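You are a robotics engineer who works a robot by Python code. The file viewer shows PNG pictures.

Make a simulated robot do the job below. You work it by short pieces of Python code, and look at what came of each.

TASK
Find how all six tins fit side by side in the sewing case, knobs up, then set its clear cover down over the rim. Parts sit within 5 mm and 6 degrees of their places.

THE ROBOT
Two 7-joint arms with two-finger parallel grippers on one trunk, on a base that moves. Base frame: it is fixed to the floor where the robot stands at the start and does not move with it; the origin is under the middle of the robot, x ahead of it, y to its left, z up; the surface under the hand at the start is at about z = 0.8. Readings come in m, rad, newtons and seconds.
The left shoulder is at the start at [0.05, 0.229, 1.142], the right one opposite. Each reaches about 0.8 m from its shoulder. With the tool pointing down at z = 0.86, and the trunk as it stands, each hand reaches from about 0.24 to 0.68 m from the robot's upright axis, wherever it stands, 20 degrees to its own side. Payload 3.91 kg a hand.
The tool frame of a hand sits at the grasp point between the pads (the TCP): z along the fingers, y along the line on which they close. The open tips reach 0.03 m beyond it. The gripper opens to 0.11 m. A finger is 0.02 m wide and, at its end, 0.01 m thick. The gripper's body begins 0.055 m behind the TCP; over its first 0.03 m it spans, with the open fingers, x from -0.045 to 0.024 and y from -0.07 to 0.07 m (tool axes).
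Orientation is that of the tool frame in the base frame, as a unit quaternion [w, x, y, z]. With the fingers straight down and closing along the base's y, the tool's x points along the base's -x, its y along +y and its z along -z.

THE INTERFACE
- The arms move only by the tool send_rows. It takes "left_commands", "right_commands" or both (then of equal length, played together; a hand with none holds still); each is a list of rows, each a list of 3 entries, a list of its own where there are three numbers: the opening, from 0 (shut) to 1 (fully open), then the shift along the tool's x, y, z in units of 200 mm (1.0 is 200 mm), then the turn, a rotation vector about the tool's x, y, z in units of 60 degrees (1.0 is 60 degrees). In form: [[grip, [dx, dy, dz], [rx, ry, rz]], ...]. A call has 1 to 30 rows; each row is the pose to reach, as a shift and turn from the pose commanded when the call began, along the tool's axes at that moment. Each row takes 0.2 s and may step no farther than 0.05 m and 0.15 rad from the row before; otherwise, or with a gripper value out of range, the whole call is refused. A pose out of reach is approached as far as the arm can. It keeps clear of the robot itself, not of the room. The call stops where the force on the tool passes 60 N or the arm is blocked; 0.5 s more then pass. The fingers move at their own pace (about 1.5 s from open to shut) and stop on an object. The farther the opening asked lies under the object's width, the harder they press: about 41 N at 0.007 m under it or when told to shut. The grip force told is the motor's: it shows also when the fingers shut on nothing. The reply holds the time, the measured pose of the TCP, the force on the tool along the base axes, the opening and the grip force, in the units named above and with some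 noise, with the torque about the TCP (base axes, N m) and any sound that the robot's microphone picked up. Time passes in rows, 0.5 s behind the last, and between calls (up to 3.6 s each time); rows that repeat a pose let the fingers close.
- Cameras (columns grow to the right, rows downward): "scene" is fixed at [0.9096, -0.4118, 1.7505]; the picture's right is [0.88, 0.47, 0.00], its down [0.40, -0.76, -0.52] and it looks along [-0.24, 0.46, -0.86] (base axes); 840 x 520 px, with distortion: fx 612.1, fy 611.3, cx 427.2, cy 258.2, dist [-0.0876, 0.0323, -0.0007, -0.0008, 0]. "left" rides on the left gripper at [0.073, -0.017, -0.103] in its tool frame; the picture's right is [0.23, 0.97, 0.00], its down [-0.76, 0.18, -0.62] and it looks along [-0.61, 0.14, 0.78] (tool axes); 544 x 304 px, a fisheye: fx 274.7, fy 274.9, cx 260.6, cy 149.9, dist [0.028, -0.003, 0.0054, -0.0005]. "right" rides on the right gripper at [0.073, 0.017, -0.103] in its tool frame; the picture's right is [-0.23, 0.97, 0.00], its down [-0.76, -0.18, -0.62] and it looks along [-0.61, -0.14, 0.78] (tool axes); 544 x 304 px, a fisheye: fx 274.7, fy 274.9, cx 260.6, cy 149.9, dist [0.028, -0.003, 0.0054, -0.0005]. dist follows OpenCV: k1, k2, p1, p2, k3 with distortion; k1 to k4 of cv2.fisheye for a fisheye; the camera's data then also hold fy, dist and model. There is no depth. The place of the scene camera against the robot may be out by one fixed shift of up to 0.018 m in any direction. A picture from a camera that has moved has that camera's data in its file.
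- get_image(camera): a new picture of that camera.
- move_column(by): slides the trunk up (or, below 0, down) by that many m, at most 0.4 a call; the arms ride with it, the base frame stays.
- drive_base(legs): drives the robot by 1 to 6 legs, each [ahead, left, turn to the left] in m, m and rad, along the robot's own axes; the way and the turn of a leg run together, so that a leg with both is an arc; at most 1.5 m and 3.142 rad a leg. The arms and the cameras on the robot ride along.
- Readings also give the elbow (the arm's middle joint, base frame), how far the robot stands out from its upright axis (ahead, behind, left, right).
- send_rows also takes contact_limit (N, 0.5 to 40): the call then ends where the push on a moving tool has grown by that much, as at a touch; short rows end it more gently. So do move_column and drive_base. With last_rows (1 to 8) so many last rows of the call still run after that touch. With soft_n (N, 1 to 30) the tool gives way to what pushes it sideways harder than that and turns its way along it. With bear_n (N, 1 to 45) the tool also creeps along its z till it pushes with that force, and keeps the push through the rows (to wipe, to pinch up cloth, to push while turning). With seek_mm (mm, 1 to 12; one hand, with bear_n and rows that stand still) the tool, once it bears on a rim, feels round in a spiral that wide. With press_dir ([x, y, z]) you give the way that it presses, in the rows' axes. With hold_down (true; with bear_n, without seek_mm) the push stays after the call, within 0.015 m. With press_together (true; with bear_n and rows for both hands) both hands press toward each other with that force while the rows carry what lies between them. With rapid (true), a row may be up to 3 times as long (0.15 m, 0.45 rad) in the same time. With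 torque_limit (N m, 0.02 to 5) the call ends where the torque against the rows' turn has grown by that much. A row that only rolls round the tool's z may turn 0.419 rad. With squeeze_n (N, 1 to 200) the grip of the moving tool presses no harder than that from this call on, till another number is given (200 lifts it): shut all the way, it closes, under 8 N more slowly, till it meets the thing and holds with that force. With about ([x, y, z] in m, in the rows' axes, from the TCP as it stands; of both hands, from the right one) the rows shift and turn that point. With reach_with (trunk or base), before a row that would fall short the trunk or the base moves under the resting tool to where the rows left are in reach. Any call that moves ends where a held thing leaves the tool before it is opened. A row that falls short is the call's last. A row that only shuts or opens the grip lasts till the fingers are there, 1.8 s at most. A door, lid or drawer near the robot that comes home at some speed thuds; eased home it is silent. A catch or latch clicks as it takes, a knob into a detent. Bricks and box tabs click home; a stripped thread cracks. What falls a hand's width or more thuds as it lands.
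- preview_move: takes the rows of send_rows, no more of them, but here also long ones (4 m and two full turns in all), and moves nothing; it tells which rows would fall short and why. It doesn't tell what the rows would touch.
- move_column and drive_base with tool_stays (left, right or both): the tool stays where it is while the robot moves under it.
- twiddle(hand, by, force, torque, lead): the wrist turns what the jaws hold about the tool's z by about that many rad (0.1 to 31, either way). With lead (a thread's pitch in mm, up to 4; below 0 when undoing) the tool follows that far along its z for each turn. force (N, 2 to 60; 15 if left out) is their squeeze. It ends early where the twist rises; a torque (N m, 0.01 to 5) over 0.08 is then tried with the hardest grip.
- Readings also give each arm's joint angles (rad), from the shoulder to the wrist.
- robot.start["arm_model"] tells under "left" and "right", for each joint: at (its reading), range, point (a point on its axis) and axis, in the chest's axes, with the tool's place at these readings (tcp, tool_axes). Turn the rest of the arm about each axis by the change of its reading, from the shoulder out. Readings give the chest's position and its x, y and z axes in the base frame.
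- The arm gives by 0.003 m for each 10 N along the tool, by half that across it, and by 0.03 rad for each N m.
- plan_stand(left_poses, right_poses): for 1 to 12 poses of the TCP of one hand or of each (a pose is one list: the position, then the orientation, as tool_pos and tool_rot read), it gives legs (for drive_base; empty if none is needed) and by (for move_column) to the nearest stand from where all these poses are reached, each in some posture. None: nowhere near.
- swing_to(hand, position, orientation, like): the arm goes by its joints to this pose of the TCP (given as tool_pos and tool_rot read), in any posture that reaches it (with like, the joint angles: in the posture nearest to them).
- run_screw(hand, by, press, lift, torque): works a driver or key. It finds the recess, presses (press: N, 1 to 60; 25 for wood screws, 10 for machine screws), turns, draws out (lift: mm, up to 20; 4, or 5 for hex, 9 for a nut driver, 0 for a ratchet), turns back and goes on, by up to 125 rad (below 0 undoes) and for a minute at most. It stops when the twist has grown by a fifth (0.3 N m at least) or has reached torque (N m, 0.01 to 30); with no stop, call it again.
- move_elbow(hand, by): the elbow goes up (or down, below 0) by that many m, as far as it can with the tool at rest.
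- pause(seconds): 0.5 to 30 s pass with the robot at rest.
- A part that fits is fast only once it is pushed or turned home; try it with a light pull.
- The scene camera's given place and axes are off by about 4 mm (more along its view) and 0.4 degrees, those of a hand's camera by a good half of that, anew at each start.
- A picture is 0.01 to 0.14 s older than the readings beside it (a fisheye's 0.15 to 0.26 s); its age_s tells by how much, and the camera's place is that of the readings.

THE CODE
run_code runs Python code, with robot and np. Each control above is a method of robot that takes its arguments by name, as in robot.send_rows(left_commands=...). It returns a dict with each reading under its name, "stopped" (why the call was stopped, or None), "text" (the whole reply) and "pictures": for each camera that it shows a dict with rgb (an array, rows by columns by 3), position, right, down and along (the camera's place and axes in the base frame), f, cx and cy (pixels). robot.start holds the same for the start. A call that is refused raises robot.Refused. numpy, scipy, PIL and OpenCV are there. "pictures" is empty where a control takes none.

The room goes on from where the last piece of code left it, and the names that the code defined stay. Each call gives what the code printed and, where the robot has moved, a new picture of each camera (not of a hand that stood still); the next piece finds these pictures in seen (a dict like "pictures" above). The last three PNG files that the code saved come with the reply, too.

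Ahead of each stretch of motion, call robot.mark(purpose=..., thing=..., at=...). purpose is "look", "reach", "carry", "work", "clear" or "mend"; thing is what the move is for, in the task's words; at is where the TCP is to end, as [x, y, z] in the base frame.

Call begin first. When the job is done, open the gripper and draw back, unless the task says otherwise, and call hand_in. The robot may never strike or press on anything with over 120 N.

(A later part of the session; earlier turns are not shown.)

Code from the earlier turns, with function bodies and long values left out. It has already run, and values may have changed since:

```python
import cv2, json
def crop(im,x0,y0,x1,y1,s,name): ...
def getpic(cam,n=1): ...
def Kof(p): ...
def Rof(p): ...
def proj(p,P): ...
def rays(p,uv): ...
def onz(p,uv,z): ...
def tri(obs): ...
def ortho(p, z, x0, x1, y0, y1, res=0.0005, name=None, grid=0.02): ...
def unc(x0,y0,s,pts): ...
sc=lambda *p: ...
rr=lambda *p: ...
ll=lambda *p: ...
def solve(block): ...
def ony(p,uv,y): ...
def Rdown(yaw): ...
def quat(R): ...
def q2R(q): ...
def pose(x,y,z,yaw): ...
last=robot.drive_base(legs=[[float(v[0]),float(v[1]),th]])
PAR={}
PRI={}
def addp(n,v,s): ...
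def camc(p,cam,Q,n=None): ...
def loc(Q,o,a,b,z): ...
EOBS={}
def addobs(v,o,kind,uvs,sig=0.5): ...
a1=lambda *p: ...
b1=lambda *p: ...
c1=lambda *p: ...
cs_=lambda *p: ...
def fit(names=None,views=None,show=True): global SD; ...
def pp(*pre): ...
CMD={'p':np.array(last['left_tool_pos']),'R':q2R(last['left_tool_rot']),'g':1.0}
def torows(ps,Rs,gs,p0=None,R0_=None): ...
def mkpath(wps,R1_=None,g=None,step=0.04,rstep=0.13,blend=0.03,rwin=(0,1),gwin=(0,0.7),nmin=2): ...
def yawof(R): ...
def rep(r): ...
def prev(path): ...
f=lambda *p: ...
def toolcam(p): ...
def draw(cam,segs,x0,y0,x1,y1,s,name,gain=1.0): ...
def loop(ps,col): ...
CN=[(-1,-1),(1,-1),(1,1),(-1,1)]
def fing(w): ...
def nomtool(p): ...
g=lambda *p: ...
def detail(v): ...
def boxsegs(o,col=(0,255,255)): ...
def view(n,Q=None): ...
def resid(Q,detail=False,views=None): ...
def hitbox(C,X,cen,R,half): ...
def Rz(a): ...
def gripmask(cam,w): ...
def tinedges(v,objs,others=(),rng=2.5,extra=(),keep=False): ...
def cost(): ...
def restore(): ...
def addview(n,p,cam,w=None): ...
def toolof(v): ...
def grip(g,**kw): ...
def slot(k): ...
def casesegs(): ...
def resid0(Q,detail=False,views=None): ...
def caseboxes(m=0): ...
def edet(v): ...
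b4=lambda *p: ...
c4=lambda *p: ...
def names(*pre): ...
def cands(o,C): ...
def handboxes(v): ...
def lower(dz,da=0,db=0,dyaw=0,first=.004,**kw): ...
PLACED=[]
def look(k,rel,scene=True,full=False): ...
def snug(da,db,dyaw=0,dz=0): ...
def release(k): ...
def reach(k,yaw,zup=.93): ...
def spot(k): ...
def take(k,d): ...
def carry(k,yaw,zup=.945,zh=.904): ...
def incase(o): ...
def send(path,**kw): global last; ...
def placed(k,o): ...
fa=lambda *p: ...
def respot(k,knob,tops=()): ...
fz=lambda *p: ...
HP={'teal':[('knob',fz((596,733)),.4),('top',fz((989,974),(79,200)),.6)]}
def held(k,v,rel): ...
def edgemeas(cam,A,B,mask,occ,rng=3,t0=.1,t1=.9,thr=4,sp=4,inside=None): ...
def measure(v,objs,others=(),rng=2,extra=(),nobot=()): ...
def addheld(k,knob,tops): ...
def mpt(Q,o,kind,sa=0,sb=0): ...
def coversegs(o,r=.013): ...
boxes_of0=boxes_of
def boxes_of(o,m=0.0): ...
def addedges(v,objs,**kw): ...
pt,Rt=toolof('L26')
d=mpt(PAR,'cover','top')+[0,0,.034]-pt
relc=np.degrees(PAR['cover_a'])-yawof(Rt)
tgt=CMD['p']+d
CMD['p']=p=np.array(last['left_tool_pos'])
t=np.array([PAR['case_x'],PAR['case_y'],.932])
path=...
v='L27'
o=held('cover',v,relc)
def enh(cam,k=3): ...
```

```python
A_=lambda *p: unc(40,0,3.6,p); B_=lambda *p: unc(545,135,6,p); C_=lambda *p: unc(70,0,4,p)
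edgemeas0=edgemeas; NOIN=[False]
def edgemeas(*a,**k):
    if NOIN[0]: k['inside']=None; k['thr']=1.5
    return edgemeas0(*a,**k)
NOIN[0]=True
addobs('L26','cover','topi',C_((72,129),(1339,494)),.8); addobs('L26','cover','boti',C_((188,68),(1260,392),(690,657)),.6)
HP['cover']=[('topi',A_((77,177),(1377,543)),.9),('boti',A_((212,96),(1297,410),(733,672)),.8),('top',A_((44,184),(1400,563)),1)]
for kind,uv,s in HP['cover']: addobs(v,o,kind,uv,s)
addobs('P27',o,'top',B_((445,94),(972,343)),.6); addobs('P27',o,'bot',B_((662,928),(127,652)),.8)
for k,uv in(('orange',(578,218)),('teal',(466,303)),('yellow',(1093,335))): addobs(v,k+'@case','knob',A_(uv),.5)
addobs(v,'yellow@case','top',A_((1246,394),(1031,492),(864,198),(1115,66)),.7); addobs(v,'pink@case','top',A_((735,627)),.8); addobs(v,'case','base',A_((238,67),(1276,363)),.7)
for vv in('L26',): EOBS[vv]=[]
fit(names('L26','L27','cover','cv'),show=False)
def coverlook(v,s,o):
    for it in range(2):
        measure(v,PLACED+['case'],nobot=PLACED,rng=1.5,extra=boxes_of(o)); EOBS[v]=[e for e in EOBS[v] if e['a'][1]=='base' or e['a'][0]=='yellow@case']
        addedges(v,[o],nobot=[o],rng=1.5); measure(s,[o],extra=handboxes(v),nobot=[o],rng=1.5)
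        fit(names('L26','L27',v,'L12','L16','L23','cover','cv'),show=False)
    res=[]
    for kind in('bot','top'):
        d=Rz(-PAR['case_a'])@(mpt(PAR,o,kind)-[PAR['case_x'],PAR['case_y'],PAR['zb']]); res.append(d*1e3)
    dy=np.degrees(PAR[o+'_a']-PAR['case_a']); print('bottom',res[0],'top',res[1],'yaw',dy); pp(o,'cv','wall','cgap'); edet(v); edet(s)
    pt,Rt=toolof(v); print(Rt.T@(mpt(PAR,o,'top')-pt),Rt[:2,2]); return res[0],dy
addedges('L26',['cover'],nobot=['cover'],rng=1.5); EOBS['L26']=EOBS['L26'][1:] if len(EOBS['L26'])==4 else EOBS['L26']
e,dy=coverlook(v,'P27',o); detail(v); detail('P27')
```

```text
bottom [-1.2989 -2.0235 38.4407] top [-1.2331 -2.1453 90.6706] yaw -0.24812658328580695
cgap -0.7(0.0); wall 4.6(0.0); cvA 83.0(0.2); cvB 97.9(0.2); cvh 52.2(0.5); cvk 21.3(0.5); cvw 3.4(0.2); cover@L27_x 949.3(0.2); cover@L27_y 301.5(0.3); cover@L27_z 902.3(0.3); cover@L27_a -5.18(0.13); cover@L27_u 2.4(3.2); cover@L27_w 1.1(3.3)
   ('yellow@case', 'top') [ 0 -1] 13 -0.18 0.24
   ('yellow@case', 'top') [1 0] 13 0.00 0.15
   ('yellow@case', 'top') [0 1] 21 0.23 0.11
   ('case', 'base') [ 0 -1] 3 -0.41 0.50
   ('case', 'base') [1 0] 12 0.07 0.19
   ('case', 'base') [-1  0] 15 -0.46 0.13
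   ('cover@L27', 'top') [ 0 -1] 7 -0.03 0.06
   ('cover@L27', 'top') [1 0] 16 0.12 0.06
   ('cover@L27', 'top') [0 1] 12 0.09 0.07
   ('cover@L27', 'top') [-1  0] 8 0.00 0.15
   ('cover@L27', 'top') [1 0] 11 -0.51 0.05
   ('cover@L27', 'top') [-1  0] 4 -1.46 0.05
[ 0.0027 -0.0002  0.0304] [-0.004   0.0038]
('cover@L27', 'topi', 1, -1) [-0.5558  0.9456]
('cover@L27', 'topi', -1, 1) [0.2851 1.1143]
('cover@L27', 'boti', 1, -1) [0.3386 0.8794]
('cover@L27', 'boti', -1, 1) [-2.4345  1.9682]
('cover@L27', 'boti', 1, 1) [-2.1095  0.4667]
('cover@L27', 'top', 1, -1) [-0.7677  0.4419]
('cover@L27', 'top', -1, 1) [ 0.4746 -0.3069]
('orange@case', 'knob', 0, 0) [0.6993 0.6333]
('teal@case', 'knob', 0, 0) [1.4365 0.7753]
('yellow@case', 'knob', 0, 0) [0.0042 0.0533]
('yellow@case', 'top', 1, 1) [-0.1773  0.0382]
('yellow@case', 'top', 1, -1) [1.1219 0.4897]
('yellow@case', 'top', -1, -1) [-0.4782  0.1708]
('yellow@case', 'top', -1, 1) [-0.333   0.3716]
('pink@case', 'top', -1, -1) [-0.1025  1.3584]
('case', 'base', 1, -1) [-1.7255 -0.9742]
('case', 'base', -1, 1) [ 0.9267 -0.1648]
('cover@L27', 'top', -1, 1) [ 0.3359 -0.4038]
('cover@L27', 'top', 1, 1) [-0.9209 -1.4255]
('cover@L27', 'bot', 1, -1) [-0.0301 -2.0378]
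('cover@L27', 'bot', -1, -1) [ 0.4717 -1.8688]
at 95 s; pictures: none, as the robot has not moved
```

```python
VS=('L26','P0','L1','L2','L12','L16','L23')
for vv in VS+('P27',): EOBS[vv]=[x for x in EOBS[vv] if not x['a'][0].startswith('cover')]
addobs(v,o,'knob',A_((790,442)),.7)
fit(names('L26','L27','cover','cv'),show=False); pp('cover','cv')
for it in range(2):
    for vv in VS: addedges(vv,['cover'],nobot=['cover'],rng=1.25)
    EOBS['L26']=[x for x in EOBS['L26'] if not(x['a'][3]==-1 and x['b'][3]==-1)]
    fit(names('L26','L27','cover','cv'),show=False)
pp('cover','cv')
e,dy=coverlook(v,'P27',o); detail(v); detail('P27'); detail('L26')
draw(enh(view('P27'),1.6),coversegs(o),545,135,720,315,6,'b.png')
```

```text
cover_x 686.5(0.3); cover_y -65.7(0.3); cover_a -20.45(0.16); cover_z 859.0(0.6); cvA 84.2(0.2); cvB 99.2(0.3); cvh 52.4(0.5); cvk 22.2(0.5); cvw 3.6(0.2); cover@L27_x 950.1(0.2); cover@L27_y 302.1(0.3); cover@L27_z 900.6(0.4); cover@L27_a -4.99(0.14); cover@L27_u 3.4(3.1); cover@L27_w 5.0(3.4)
cover_x 686.1(0.1); cover_y -65.9(0.1); cover_a -20.29(0.06); cover_z 859.8(0.2); cvA 83.9(0.1); cvB 99.1(0.1); cvh 52.3(0.5); cvk 21.9(0.4); cvw 3.6(0.2); cover@L27_x 949.9(0.2); cover@L27_y 302.0(0.3); cover@L27_z 901.0(0.3); cover@L27_a -4.93(0.13); cover@L27_u 2.4(3.0); cover@L27_w 4.7(3.4)
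bottom [-1.0926 -1.419  37.1019] top [-1.0567 -1.4537 89.4362] yaw -0.06635867664103949
cgap -0.7(0.0); wall 4.6(0.0); cvA 83.6(0.2); cvB 99.1(0.1); cvh 52.3(0.5); cvk 21.6(0.4); cvw 3.6(0.2); cover@L27_x 949.6(0.2); cover@L27_y 302.2(0.3); cover@L27_z 901.1(0.3); cover@L27_a -5.00(0.13); cover@L27_u 0.7(3.0); cover@L27_w 0.6(3.2)
   ('yellow@case', 'top') [ 0 -1] 13 -0.19 0.24
   ('yellow@case', 'top') [1 0] 13 0.00 0.15
   ('yellow@case', 'top') [0 1] 21 0.23 0.11
   ('case', 'base') [ 0 -1] 3 -0.42 0.51
   ('case', 'base') [1 0] 12 0.06 0.20
   ('case', 'base') [-1  0] 15 -0.47 0.13
   ('cover@L27', 'top') [ 0 -1] 7 -0.11 0.02
   ('cover@L27', 'top') [1 0] 16 0.22 0.19
   ('cover@L27', 'top') [0 1] 12 0.02 0.10
   ('cover@L27', 'top') [-1  0] 7 0.07 0.21
   ('cover@L27', 'top') [1 0] 10 -1.00 0.08
   ('cover@L27', 'top') [-1  0] 7 -1.41 0.34
[0.0021 0.0002 0.0317] [-0.0036  0.0041]
('cover@L27', 'topi', 1, -1) [-0.2814  1.067 ]
('cover@L27', 'topi', -1, 1) [0.2362 0.8099]
('cover@L27', 'boti', 1, -1) [0.1713 1.0704]
('cover@L27', 'boti', -1, 1) [-2.2653  1.9943]
('cover@L27', 'boti', 1, 1) [-1.1737  0.6333]
('cover@L27', 'top', 1, -1) [-0.8815  0.6624]
('cover@L27', 'top', -1, 1) [ 0.6949 -0.4672]
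('orange@case', 'knob', 0, 0) [0.6732 0.6697]
('teal@case', 'knob', 0, 0) [1.4213 0.8092]
('yellow@case', 'knob', 0, 0) [-0.0045  0.0677]
('yellow@case', 'top', 1, 1) [-0.1721  0.0356]
('yellow@case', 'top', 1, -1) [1.1215 0.4851]
('yellow@case', 'top', -1, -1) [-0.4956  0.1851]
('yellow@case', 'top', -1, 1) [-0.3404  0.3742]
('pink@case', 'top', -1, -1) [-0.0938  1.344 ]
('case', 'base', 1, -1) [-1.7481 -0.9469]
('case', 'base', -1, 1) [ 0.9403 -0.1809]
('cover@L27', 'knob', 0, 0) [1.0014 0.1313]
('cover@L27', 'top', -1, 1) [ 0.1309 -0.6085]
('cover@L27', 'top', 1, 1) [-0.5921 -1.6751]
('cover@L27', 'bot', 1, -1) [ 0.2627 -1.2508]
('cover@L27', 'bot', -1, -1) [ 0.0881 -1.1352]
('cover', 'knob', 0, 0) [-0.1385  0.0472]
('cover', 'top', 1, -1) [-0.4876 -0.5515]
('cover', 'top', -1, 1) [-1.1612 -0.131 ]
('cover', 'topi', 1, -1) [-0.8975  0.2354]
('cover', 'topi', -1, 1) [-0.2547  1.6044]
('cover', 'boti', 1, -1) [ 0.3624 -0.6592]
('cover', 'boti', -1, 1) [-1.2134 -1.4821]
('cover', 'boti', 1, 1) [ 0.441  -0.3715]
at 95 s; pictures: b.png
```

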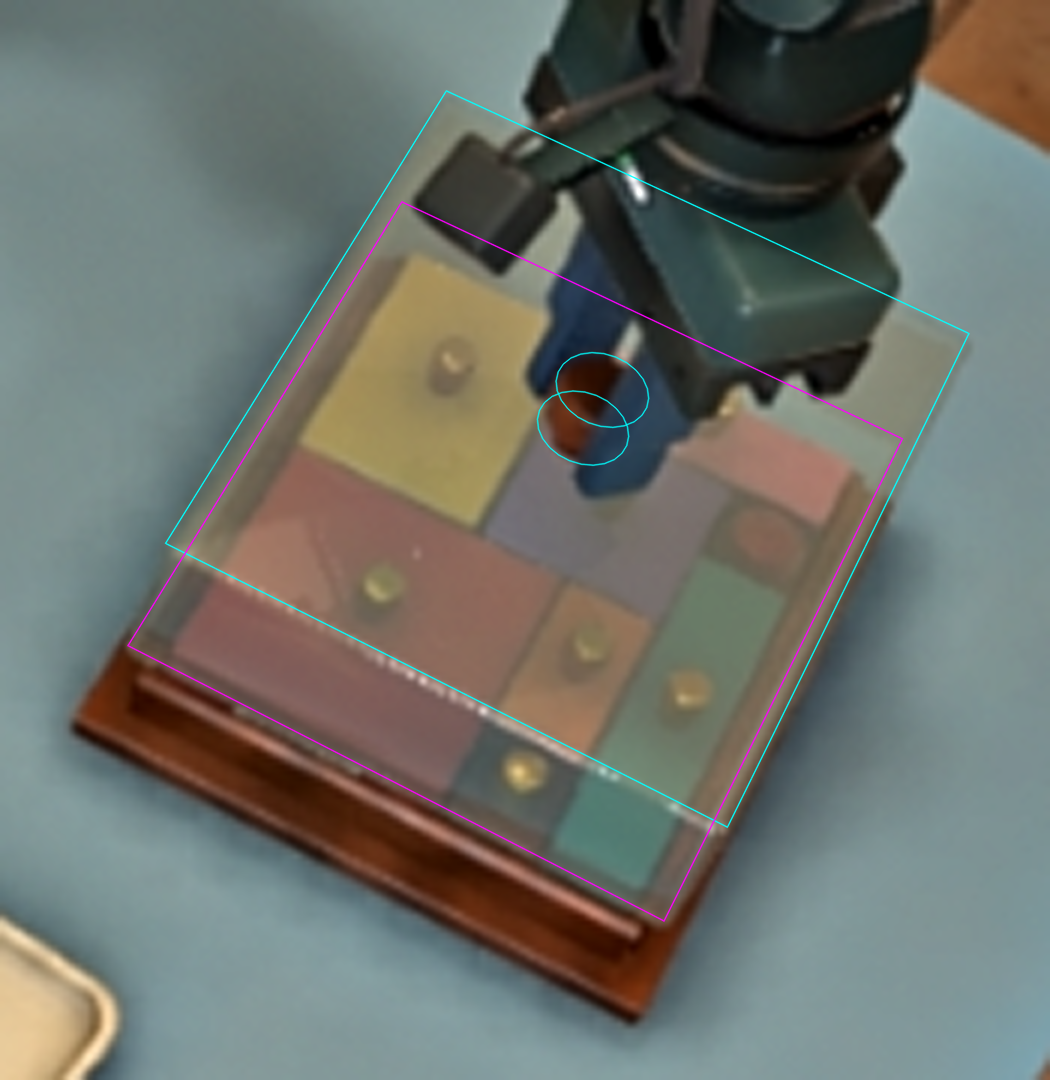

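```python
lower(.013,.7,1.3,0,contact_limit=4)
HP['cover'].append(('knob',A_((790,442)),.7))
addview('L28',getpic('left',8),'left'); addview('P28',getpic('scene',10),'scene'); v='L28'; o=held('cover',v,relc)
for rng in(4,2):
    measure(v,PLACED+['case'],nobot=PLACED,rng=rng,extra=boxes_of(o)); EOBS[v]=[e for e in EOBS[v] if e['a'][1]=='base' or e['a'][0]=='yellow@case']; fit(names(v,o),[v],show=False)
e,dy=coverlook(v,'P28',o)
draw(enh(view(v)),sum([boxsegs(x)[:4]+boxsegs(x)[8:] for x in PLACED],[])+loop([mpt(PAR,'case','out',*c) for c in CN],(255,0,255)),40,0,440,215,3.6,'a.png')
draw(enh(view(v)),[],40,0,440,215,3.6,'c.png')
draw(enh(view('P28'),1.6),[],545,135,720,315,6,'b.png')
```

```text
stop None pos [0.9521, 0.3038, 0.9199] cmd [0.9515 0.3048 0.919 ] yaw 40.13 z [0.0024 0.0051] F [-0.8, -0.1, -1.7] T [0.0, -0.01, 0.01] w 0.0248 41.2 q [1.428, 1.854, -1.576, 1.442, -1.518, 1.435, -1.81] chest 1.1396
  > left joints allow a turn about the tool's z of: [1.047, -4.712]
bottom [-0.233  -0.0603 23.2953] top [-0.6692 -0.1379 75.8347] yaw -0.09597543998743957
cgap -0.7(0.0); wall 4.6(0.0); cvA 83.3(0.1); cvB 98.9(0.1); cvh 52.5(0.4); cvk 21.4(0.4); cvw 3.5(0.1); cover@L28_x 950.1(0.2); cover@L28_y 303.5(0.3); cover@L28_z 887.5(0.4); cover@L28_a -5.03(0.13); cover@L28_u 0.8(3.5); cover@L28_w -8.4(3.5)
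   ('yellow@case', 'top') [ 0 -1] 10 -0.29 0.19
   ('yellow@case', 'top') [1 0] 14 0.05 0.10
   ('yellow@case', 'top') [0 1] 22 -0.11 0.09
   ('case', 'base') [ 0 -1] 3 0.05 0.07
   ('case', 'base') [-1  0] 15 0.04 0.10
   ('cover@L28', 'top') [ 0 -1] 7 -0.04 0.04
   ('cover@L28', 'top') [1 0] 16 0.16 0.15
   ('cover@L28', 'top') [0 1] 12 0.05 0.09
   ('cover@L28', 'top') [-1  0] 9 -0.19 0.16
   ('cover@L28', 'top') [1 0] 8 -0.49 0.35
   ('cover@L28', 'top') [-1  0] 3 0.06 0.29
[ 0.0018 -0.0002  0.0316] [0.0073 0.0042]
at 96 s; pictures: scene, left, a.png, c.png, b.png
```

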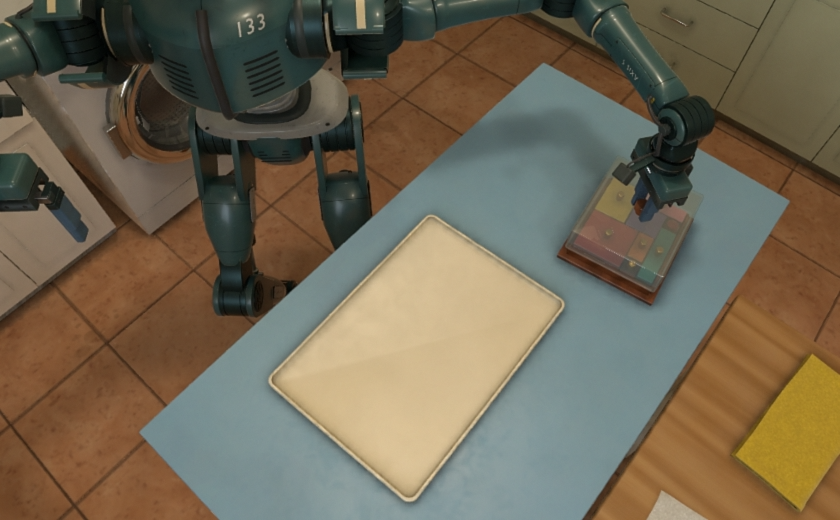

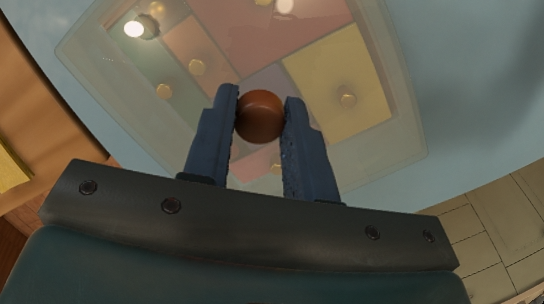

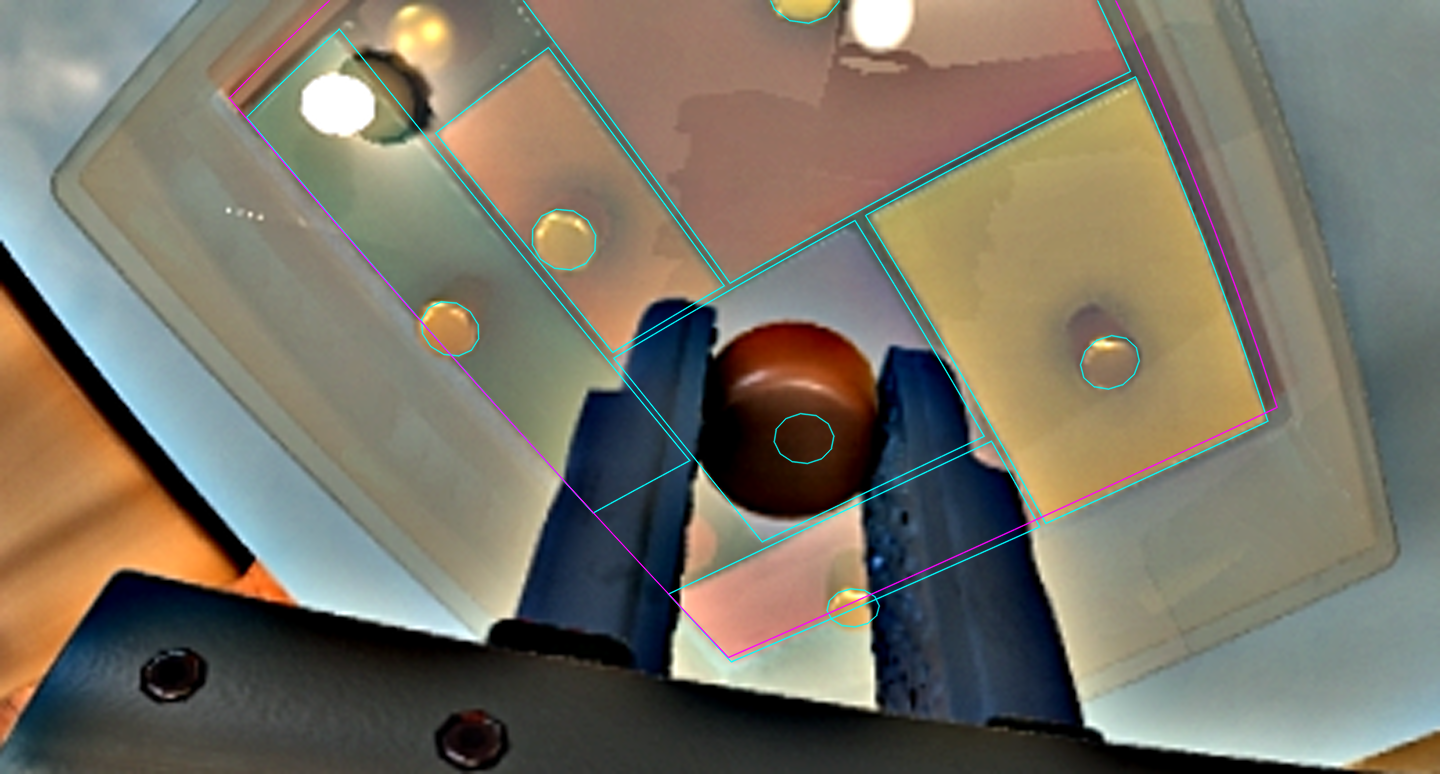

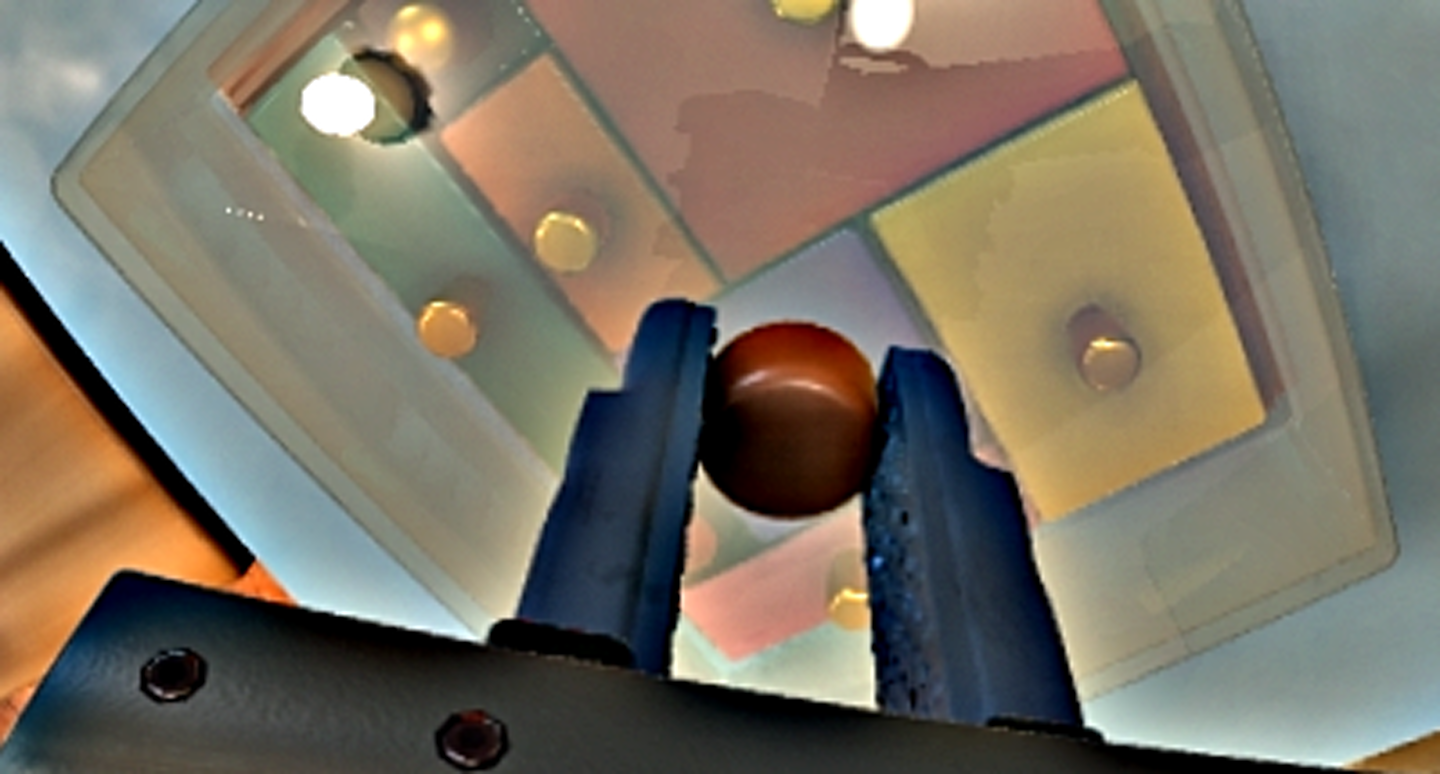

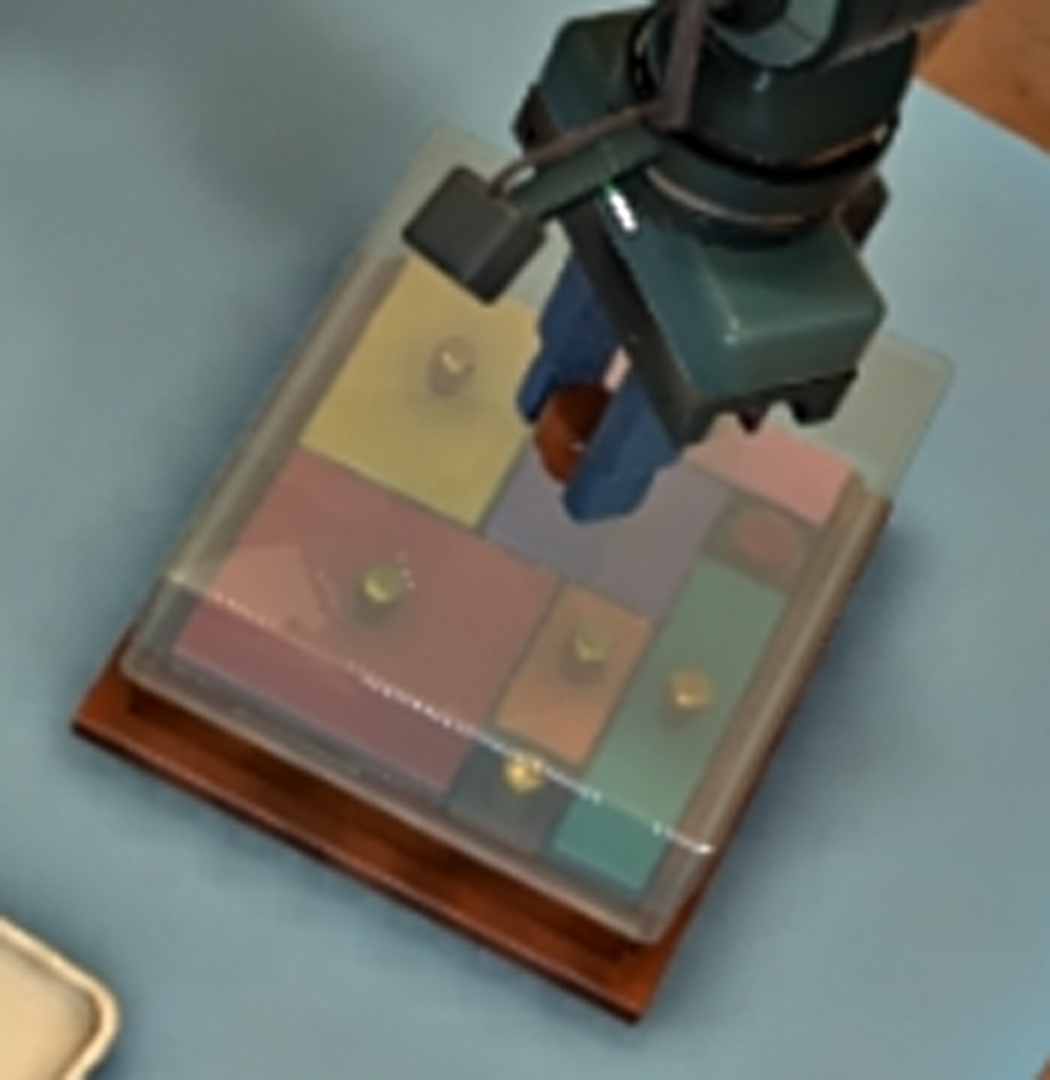

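```python
lower(.027,.2,0,0,first=.002,contact_limit=6)
Lx=getpic('left',6); Px=getpic('scene',8)
draw(enh(Lx,2),[],40,0,440,215,3.6,'a.png'); draw(enh(Px,1.4),[],545,135,720,315,6,'b.png')
```

```text
stop stopped in row 6 (left hand): the force on the tool changed by as much as was asked; the commanded pose now lies on the row's line, as far along as the tool got pos [0.9517, 0.3026, 0.8984] cmd [0.9517 0.3048 0.8975] yaw 40.13 z [0.0024 0.0051] F [0.1, -0.4, -1.7] T [0.01, -0.04, 0.04] w 0.0248 40.5 q [1.4, 1.841, -1.623, 1.431, -1.501, 1.363, -1.812] chest 1.1395
  > left joints allow a turn about the tool's z of: [1.047, -4.712]
  > stopped in row 6 (left hand): the force on the tool changed by as much as was asked; the commanded pose now lies on the row's line, as far along as the tool got
at 98 s; pictures: scene, left, a.png, b.png
```

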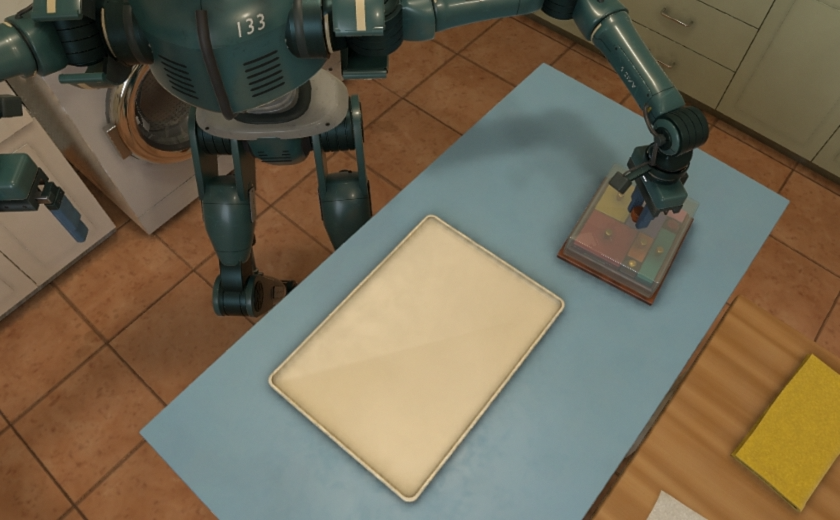

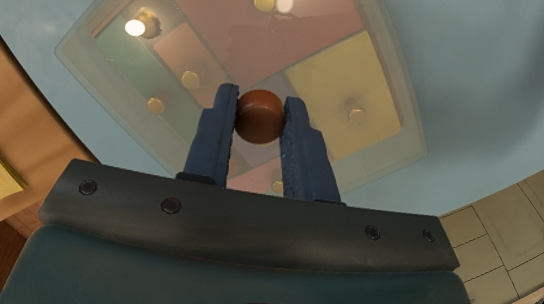

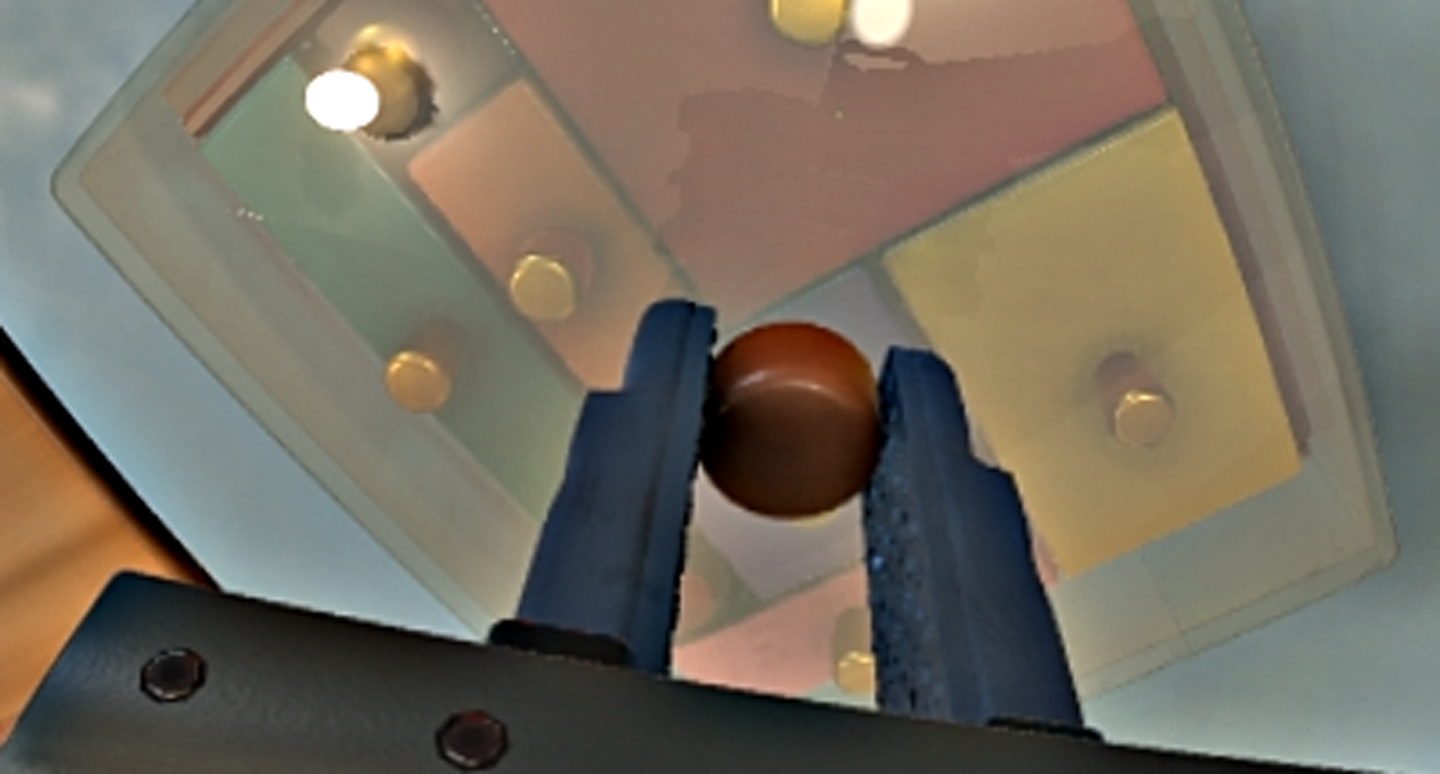

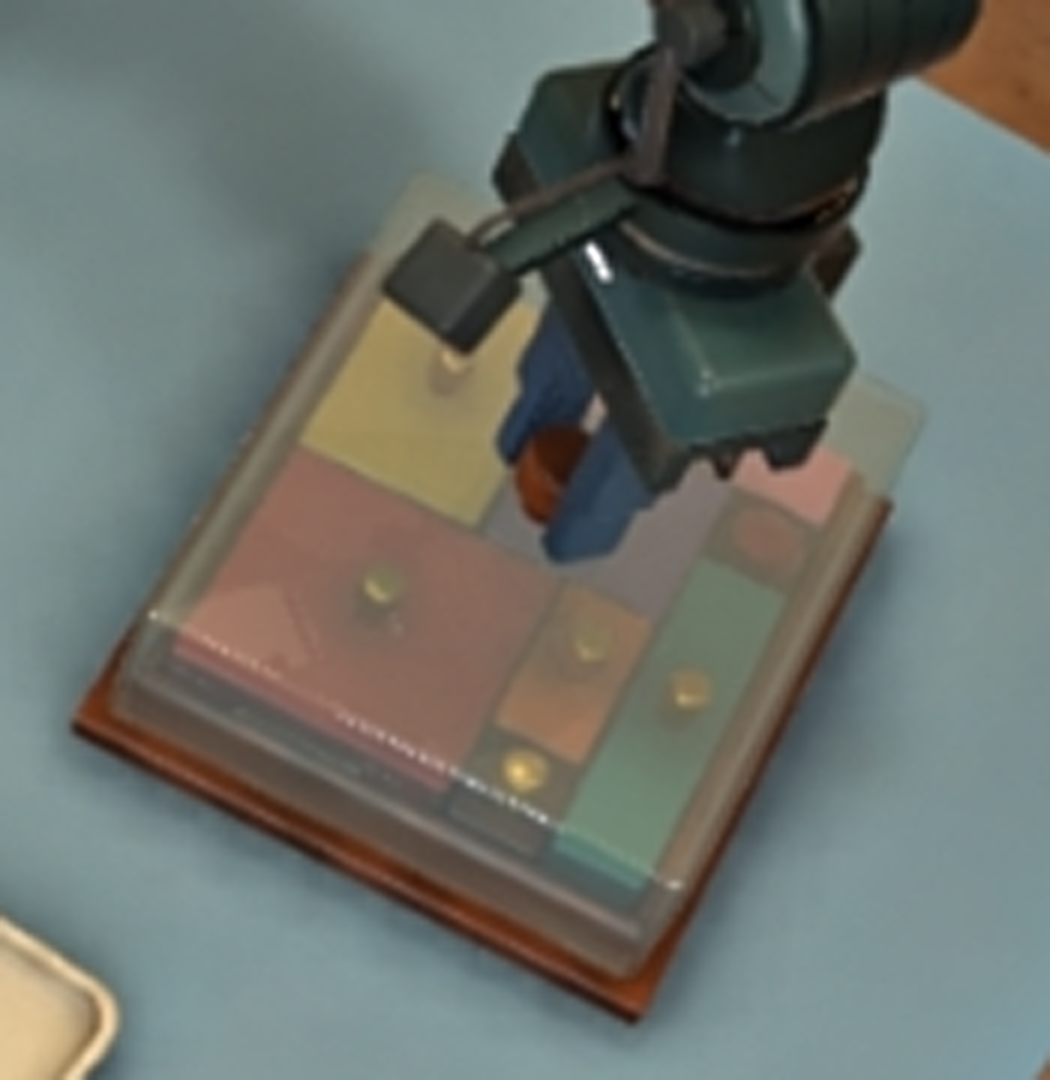

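```python
CMD['p']=p=np.array(last['left_tool_pos']); t=[.80,.27,1.04]
robot.mark(purpose='clear',thing='clear cover',at=t)
grip(.45)
path=mkpath([[p[0],p[1],1.0],t],g=1.0,blend=.05,gwin=(.15,.9)); prev(path); send(path)
addview('P30',getpic('scene',10),'scene')
o='cover@end'
for s,x in zip('xyza',(PAR['case_x'],PAR['case_y'],PAR['zb']+PAR['cvh'],PAR['case_a'])): addp(f'{o}_{s}',x,.01)
draw(enh(view('P30'),1.4),coversegs(o)+sum([boxsegs(x)[8:] for x in PLACED],[]),545,145,720,315,6,'a.png')
draw(view('P30'),[],545,145,720,315,6,'b.png',1.2)
print([(x,incase(x)) for x in PLACED])
```

```text
stop None pos [0.9518, 0.3026, 0.8984] cmd [0.9517 0.3026 0.8984] yaw 40.24 z [0.0031 0.0033] F [-0.6, -0.3, -1.3] T [0.05, 0.01, -0.01] w 0.0498 0.2 q [1.4, 1.841, -1.623, 1.431, -1.499, 1.361, -1.813] chest 1.1396
  > left joints allow a turn about the tool's z of: [1.047, -4.712]
every row is in reach
stop None pos [0.8004, 0.2715, 1.0403] cmd [0.8  0.27 1.04] yaw 40.13 z [0.0031 0.0033] F [-0.9, -0.1, -0.3] T [-0.02, -0.01, 0.01] w 0.1092 0.1 q [1.377, 2.133, -1.157, 2.087, -1.361, 1.735, -1.403] chest 1.1405
  > left joints allow a turn about the tool's z of: [1.571, -4.712]
[('yellow@case', array([-0.36,  0.24, -0.27, -0.54])), ('red@case', array([-0.46,  0.61, -0.34, -0.94])), ('teal@case', array([ 0.04,  1.76, -0.15, -1.56])), ('pink@case', array([-0.34, -0.15, -0.45, -0.5 ])), ('purple@case', array([ 0.25, -0.19, -0.46, -0.75])), ('orange@case', array([-0.81,  0.03, -0.15, -0.56]))]
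at 102 s; pictures: scene, left, a.png, b.png
```

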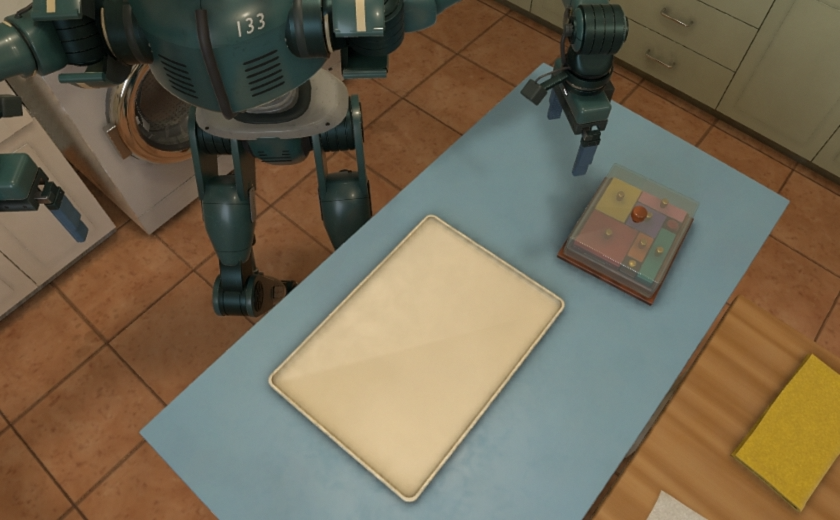

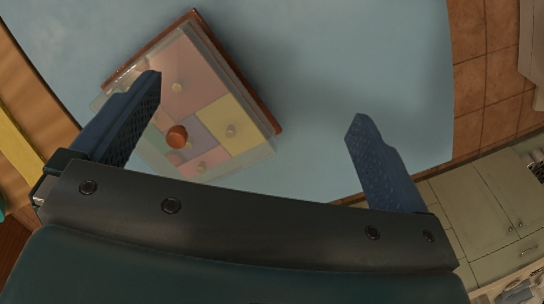

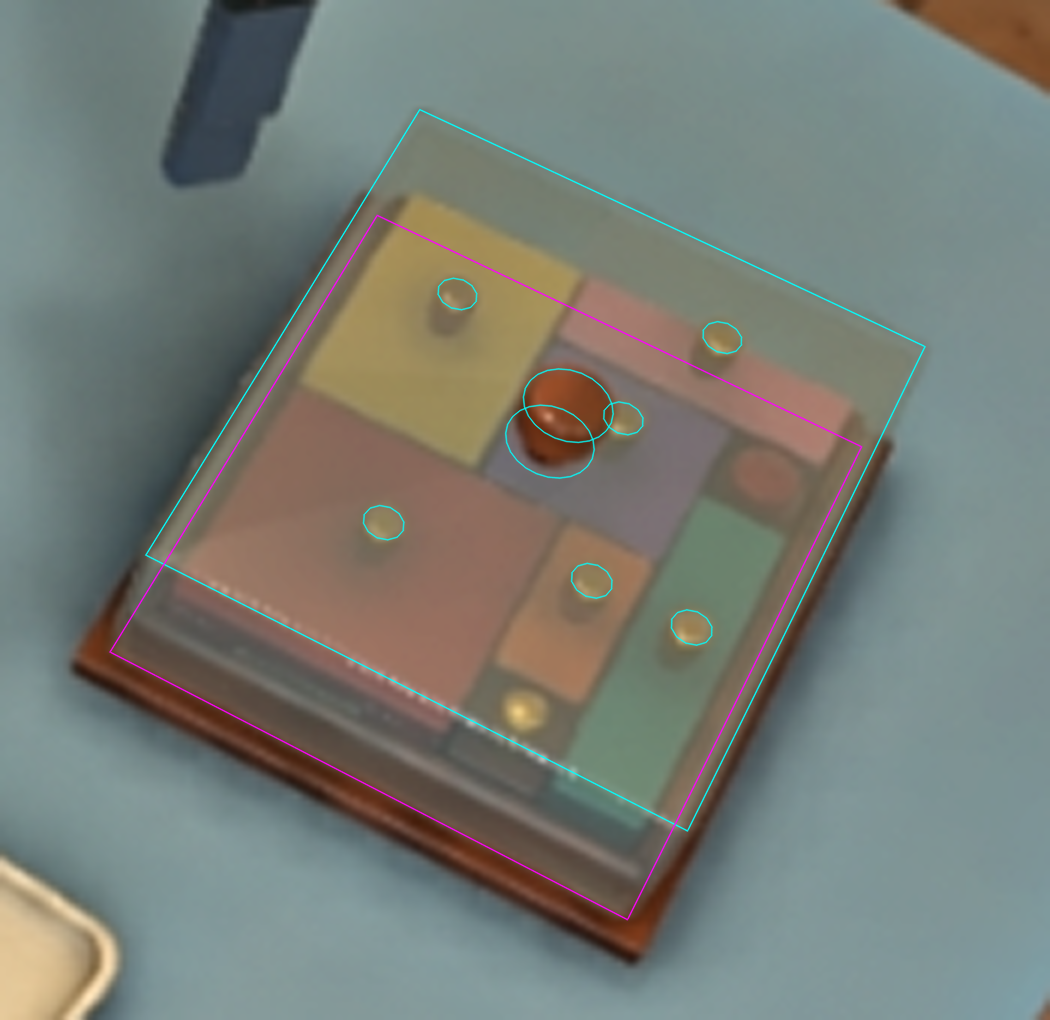

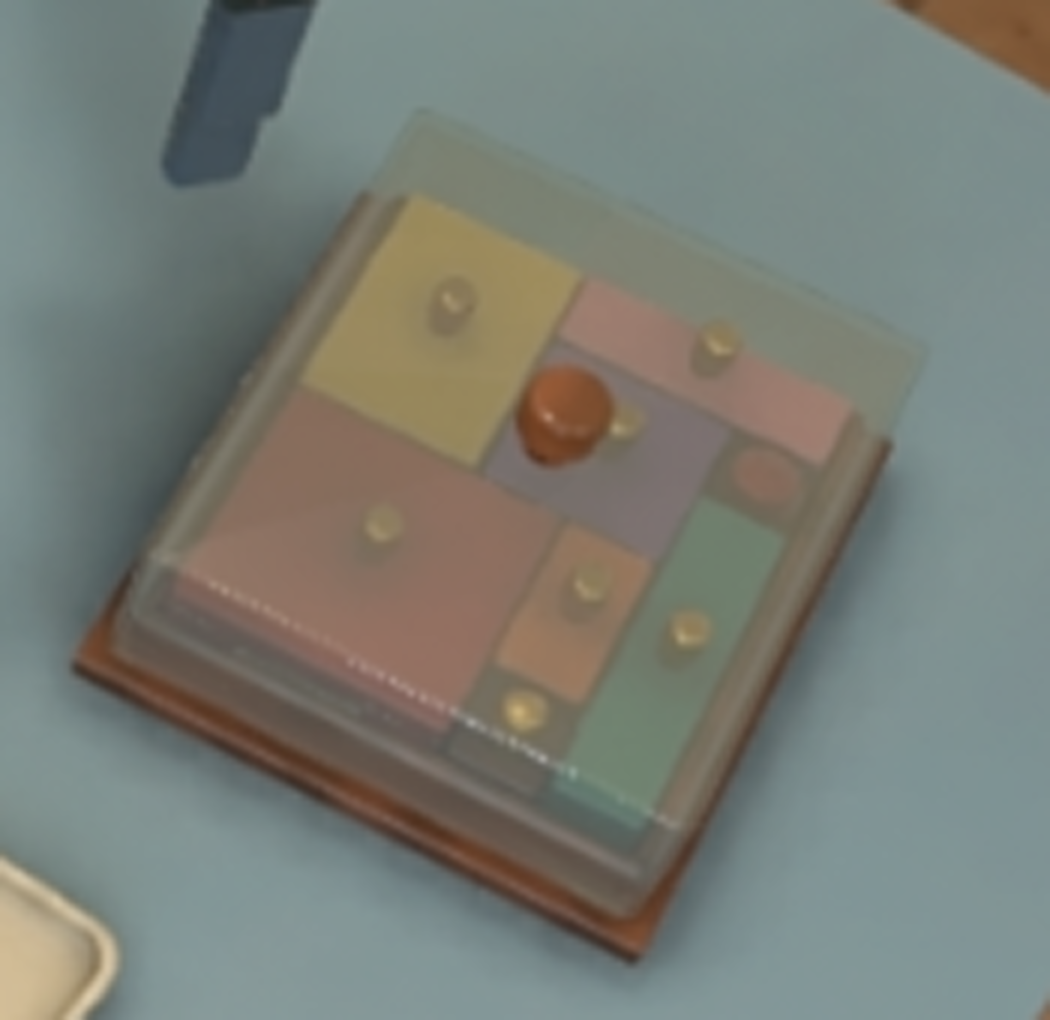

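Request:
hand_in()

```text
Handed in.
```

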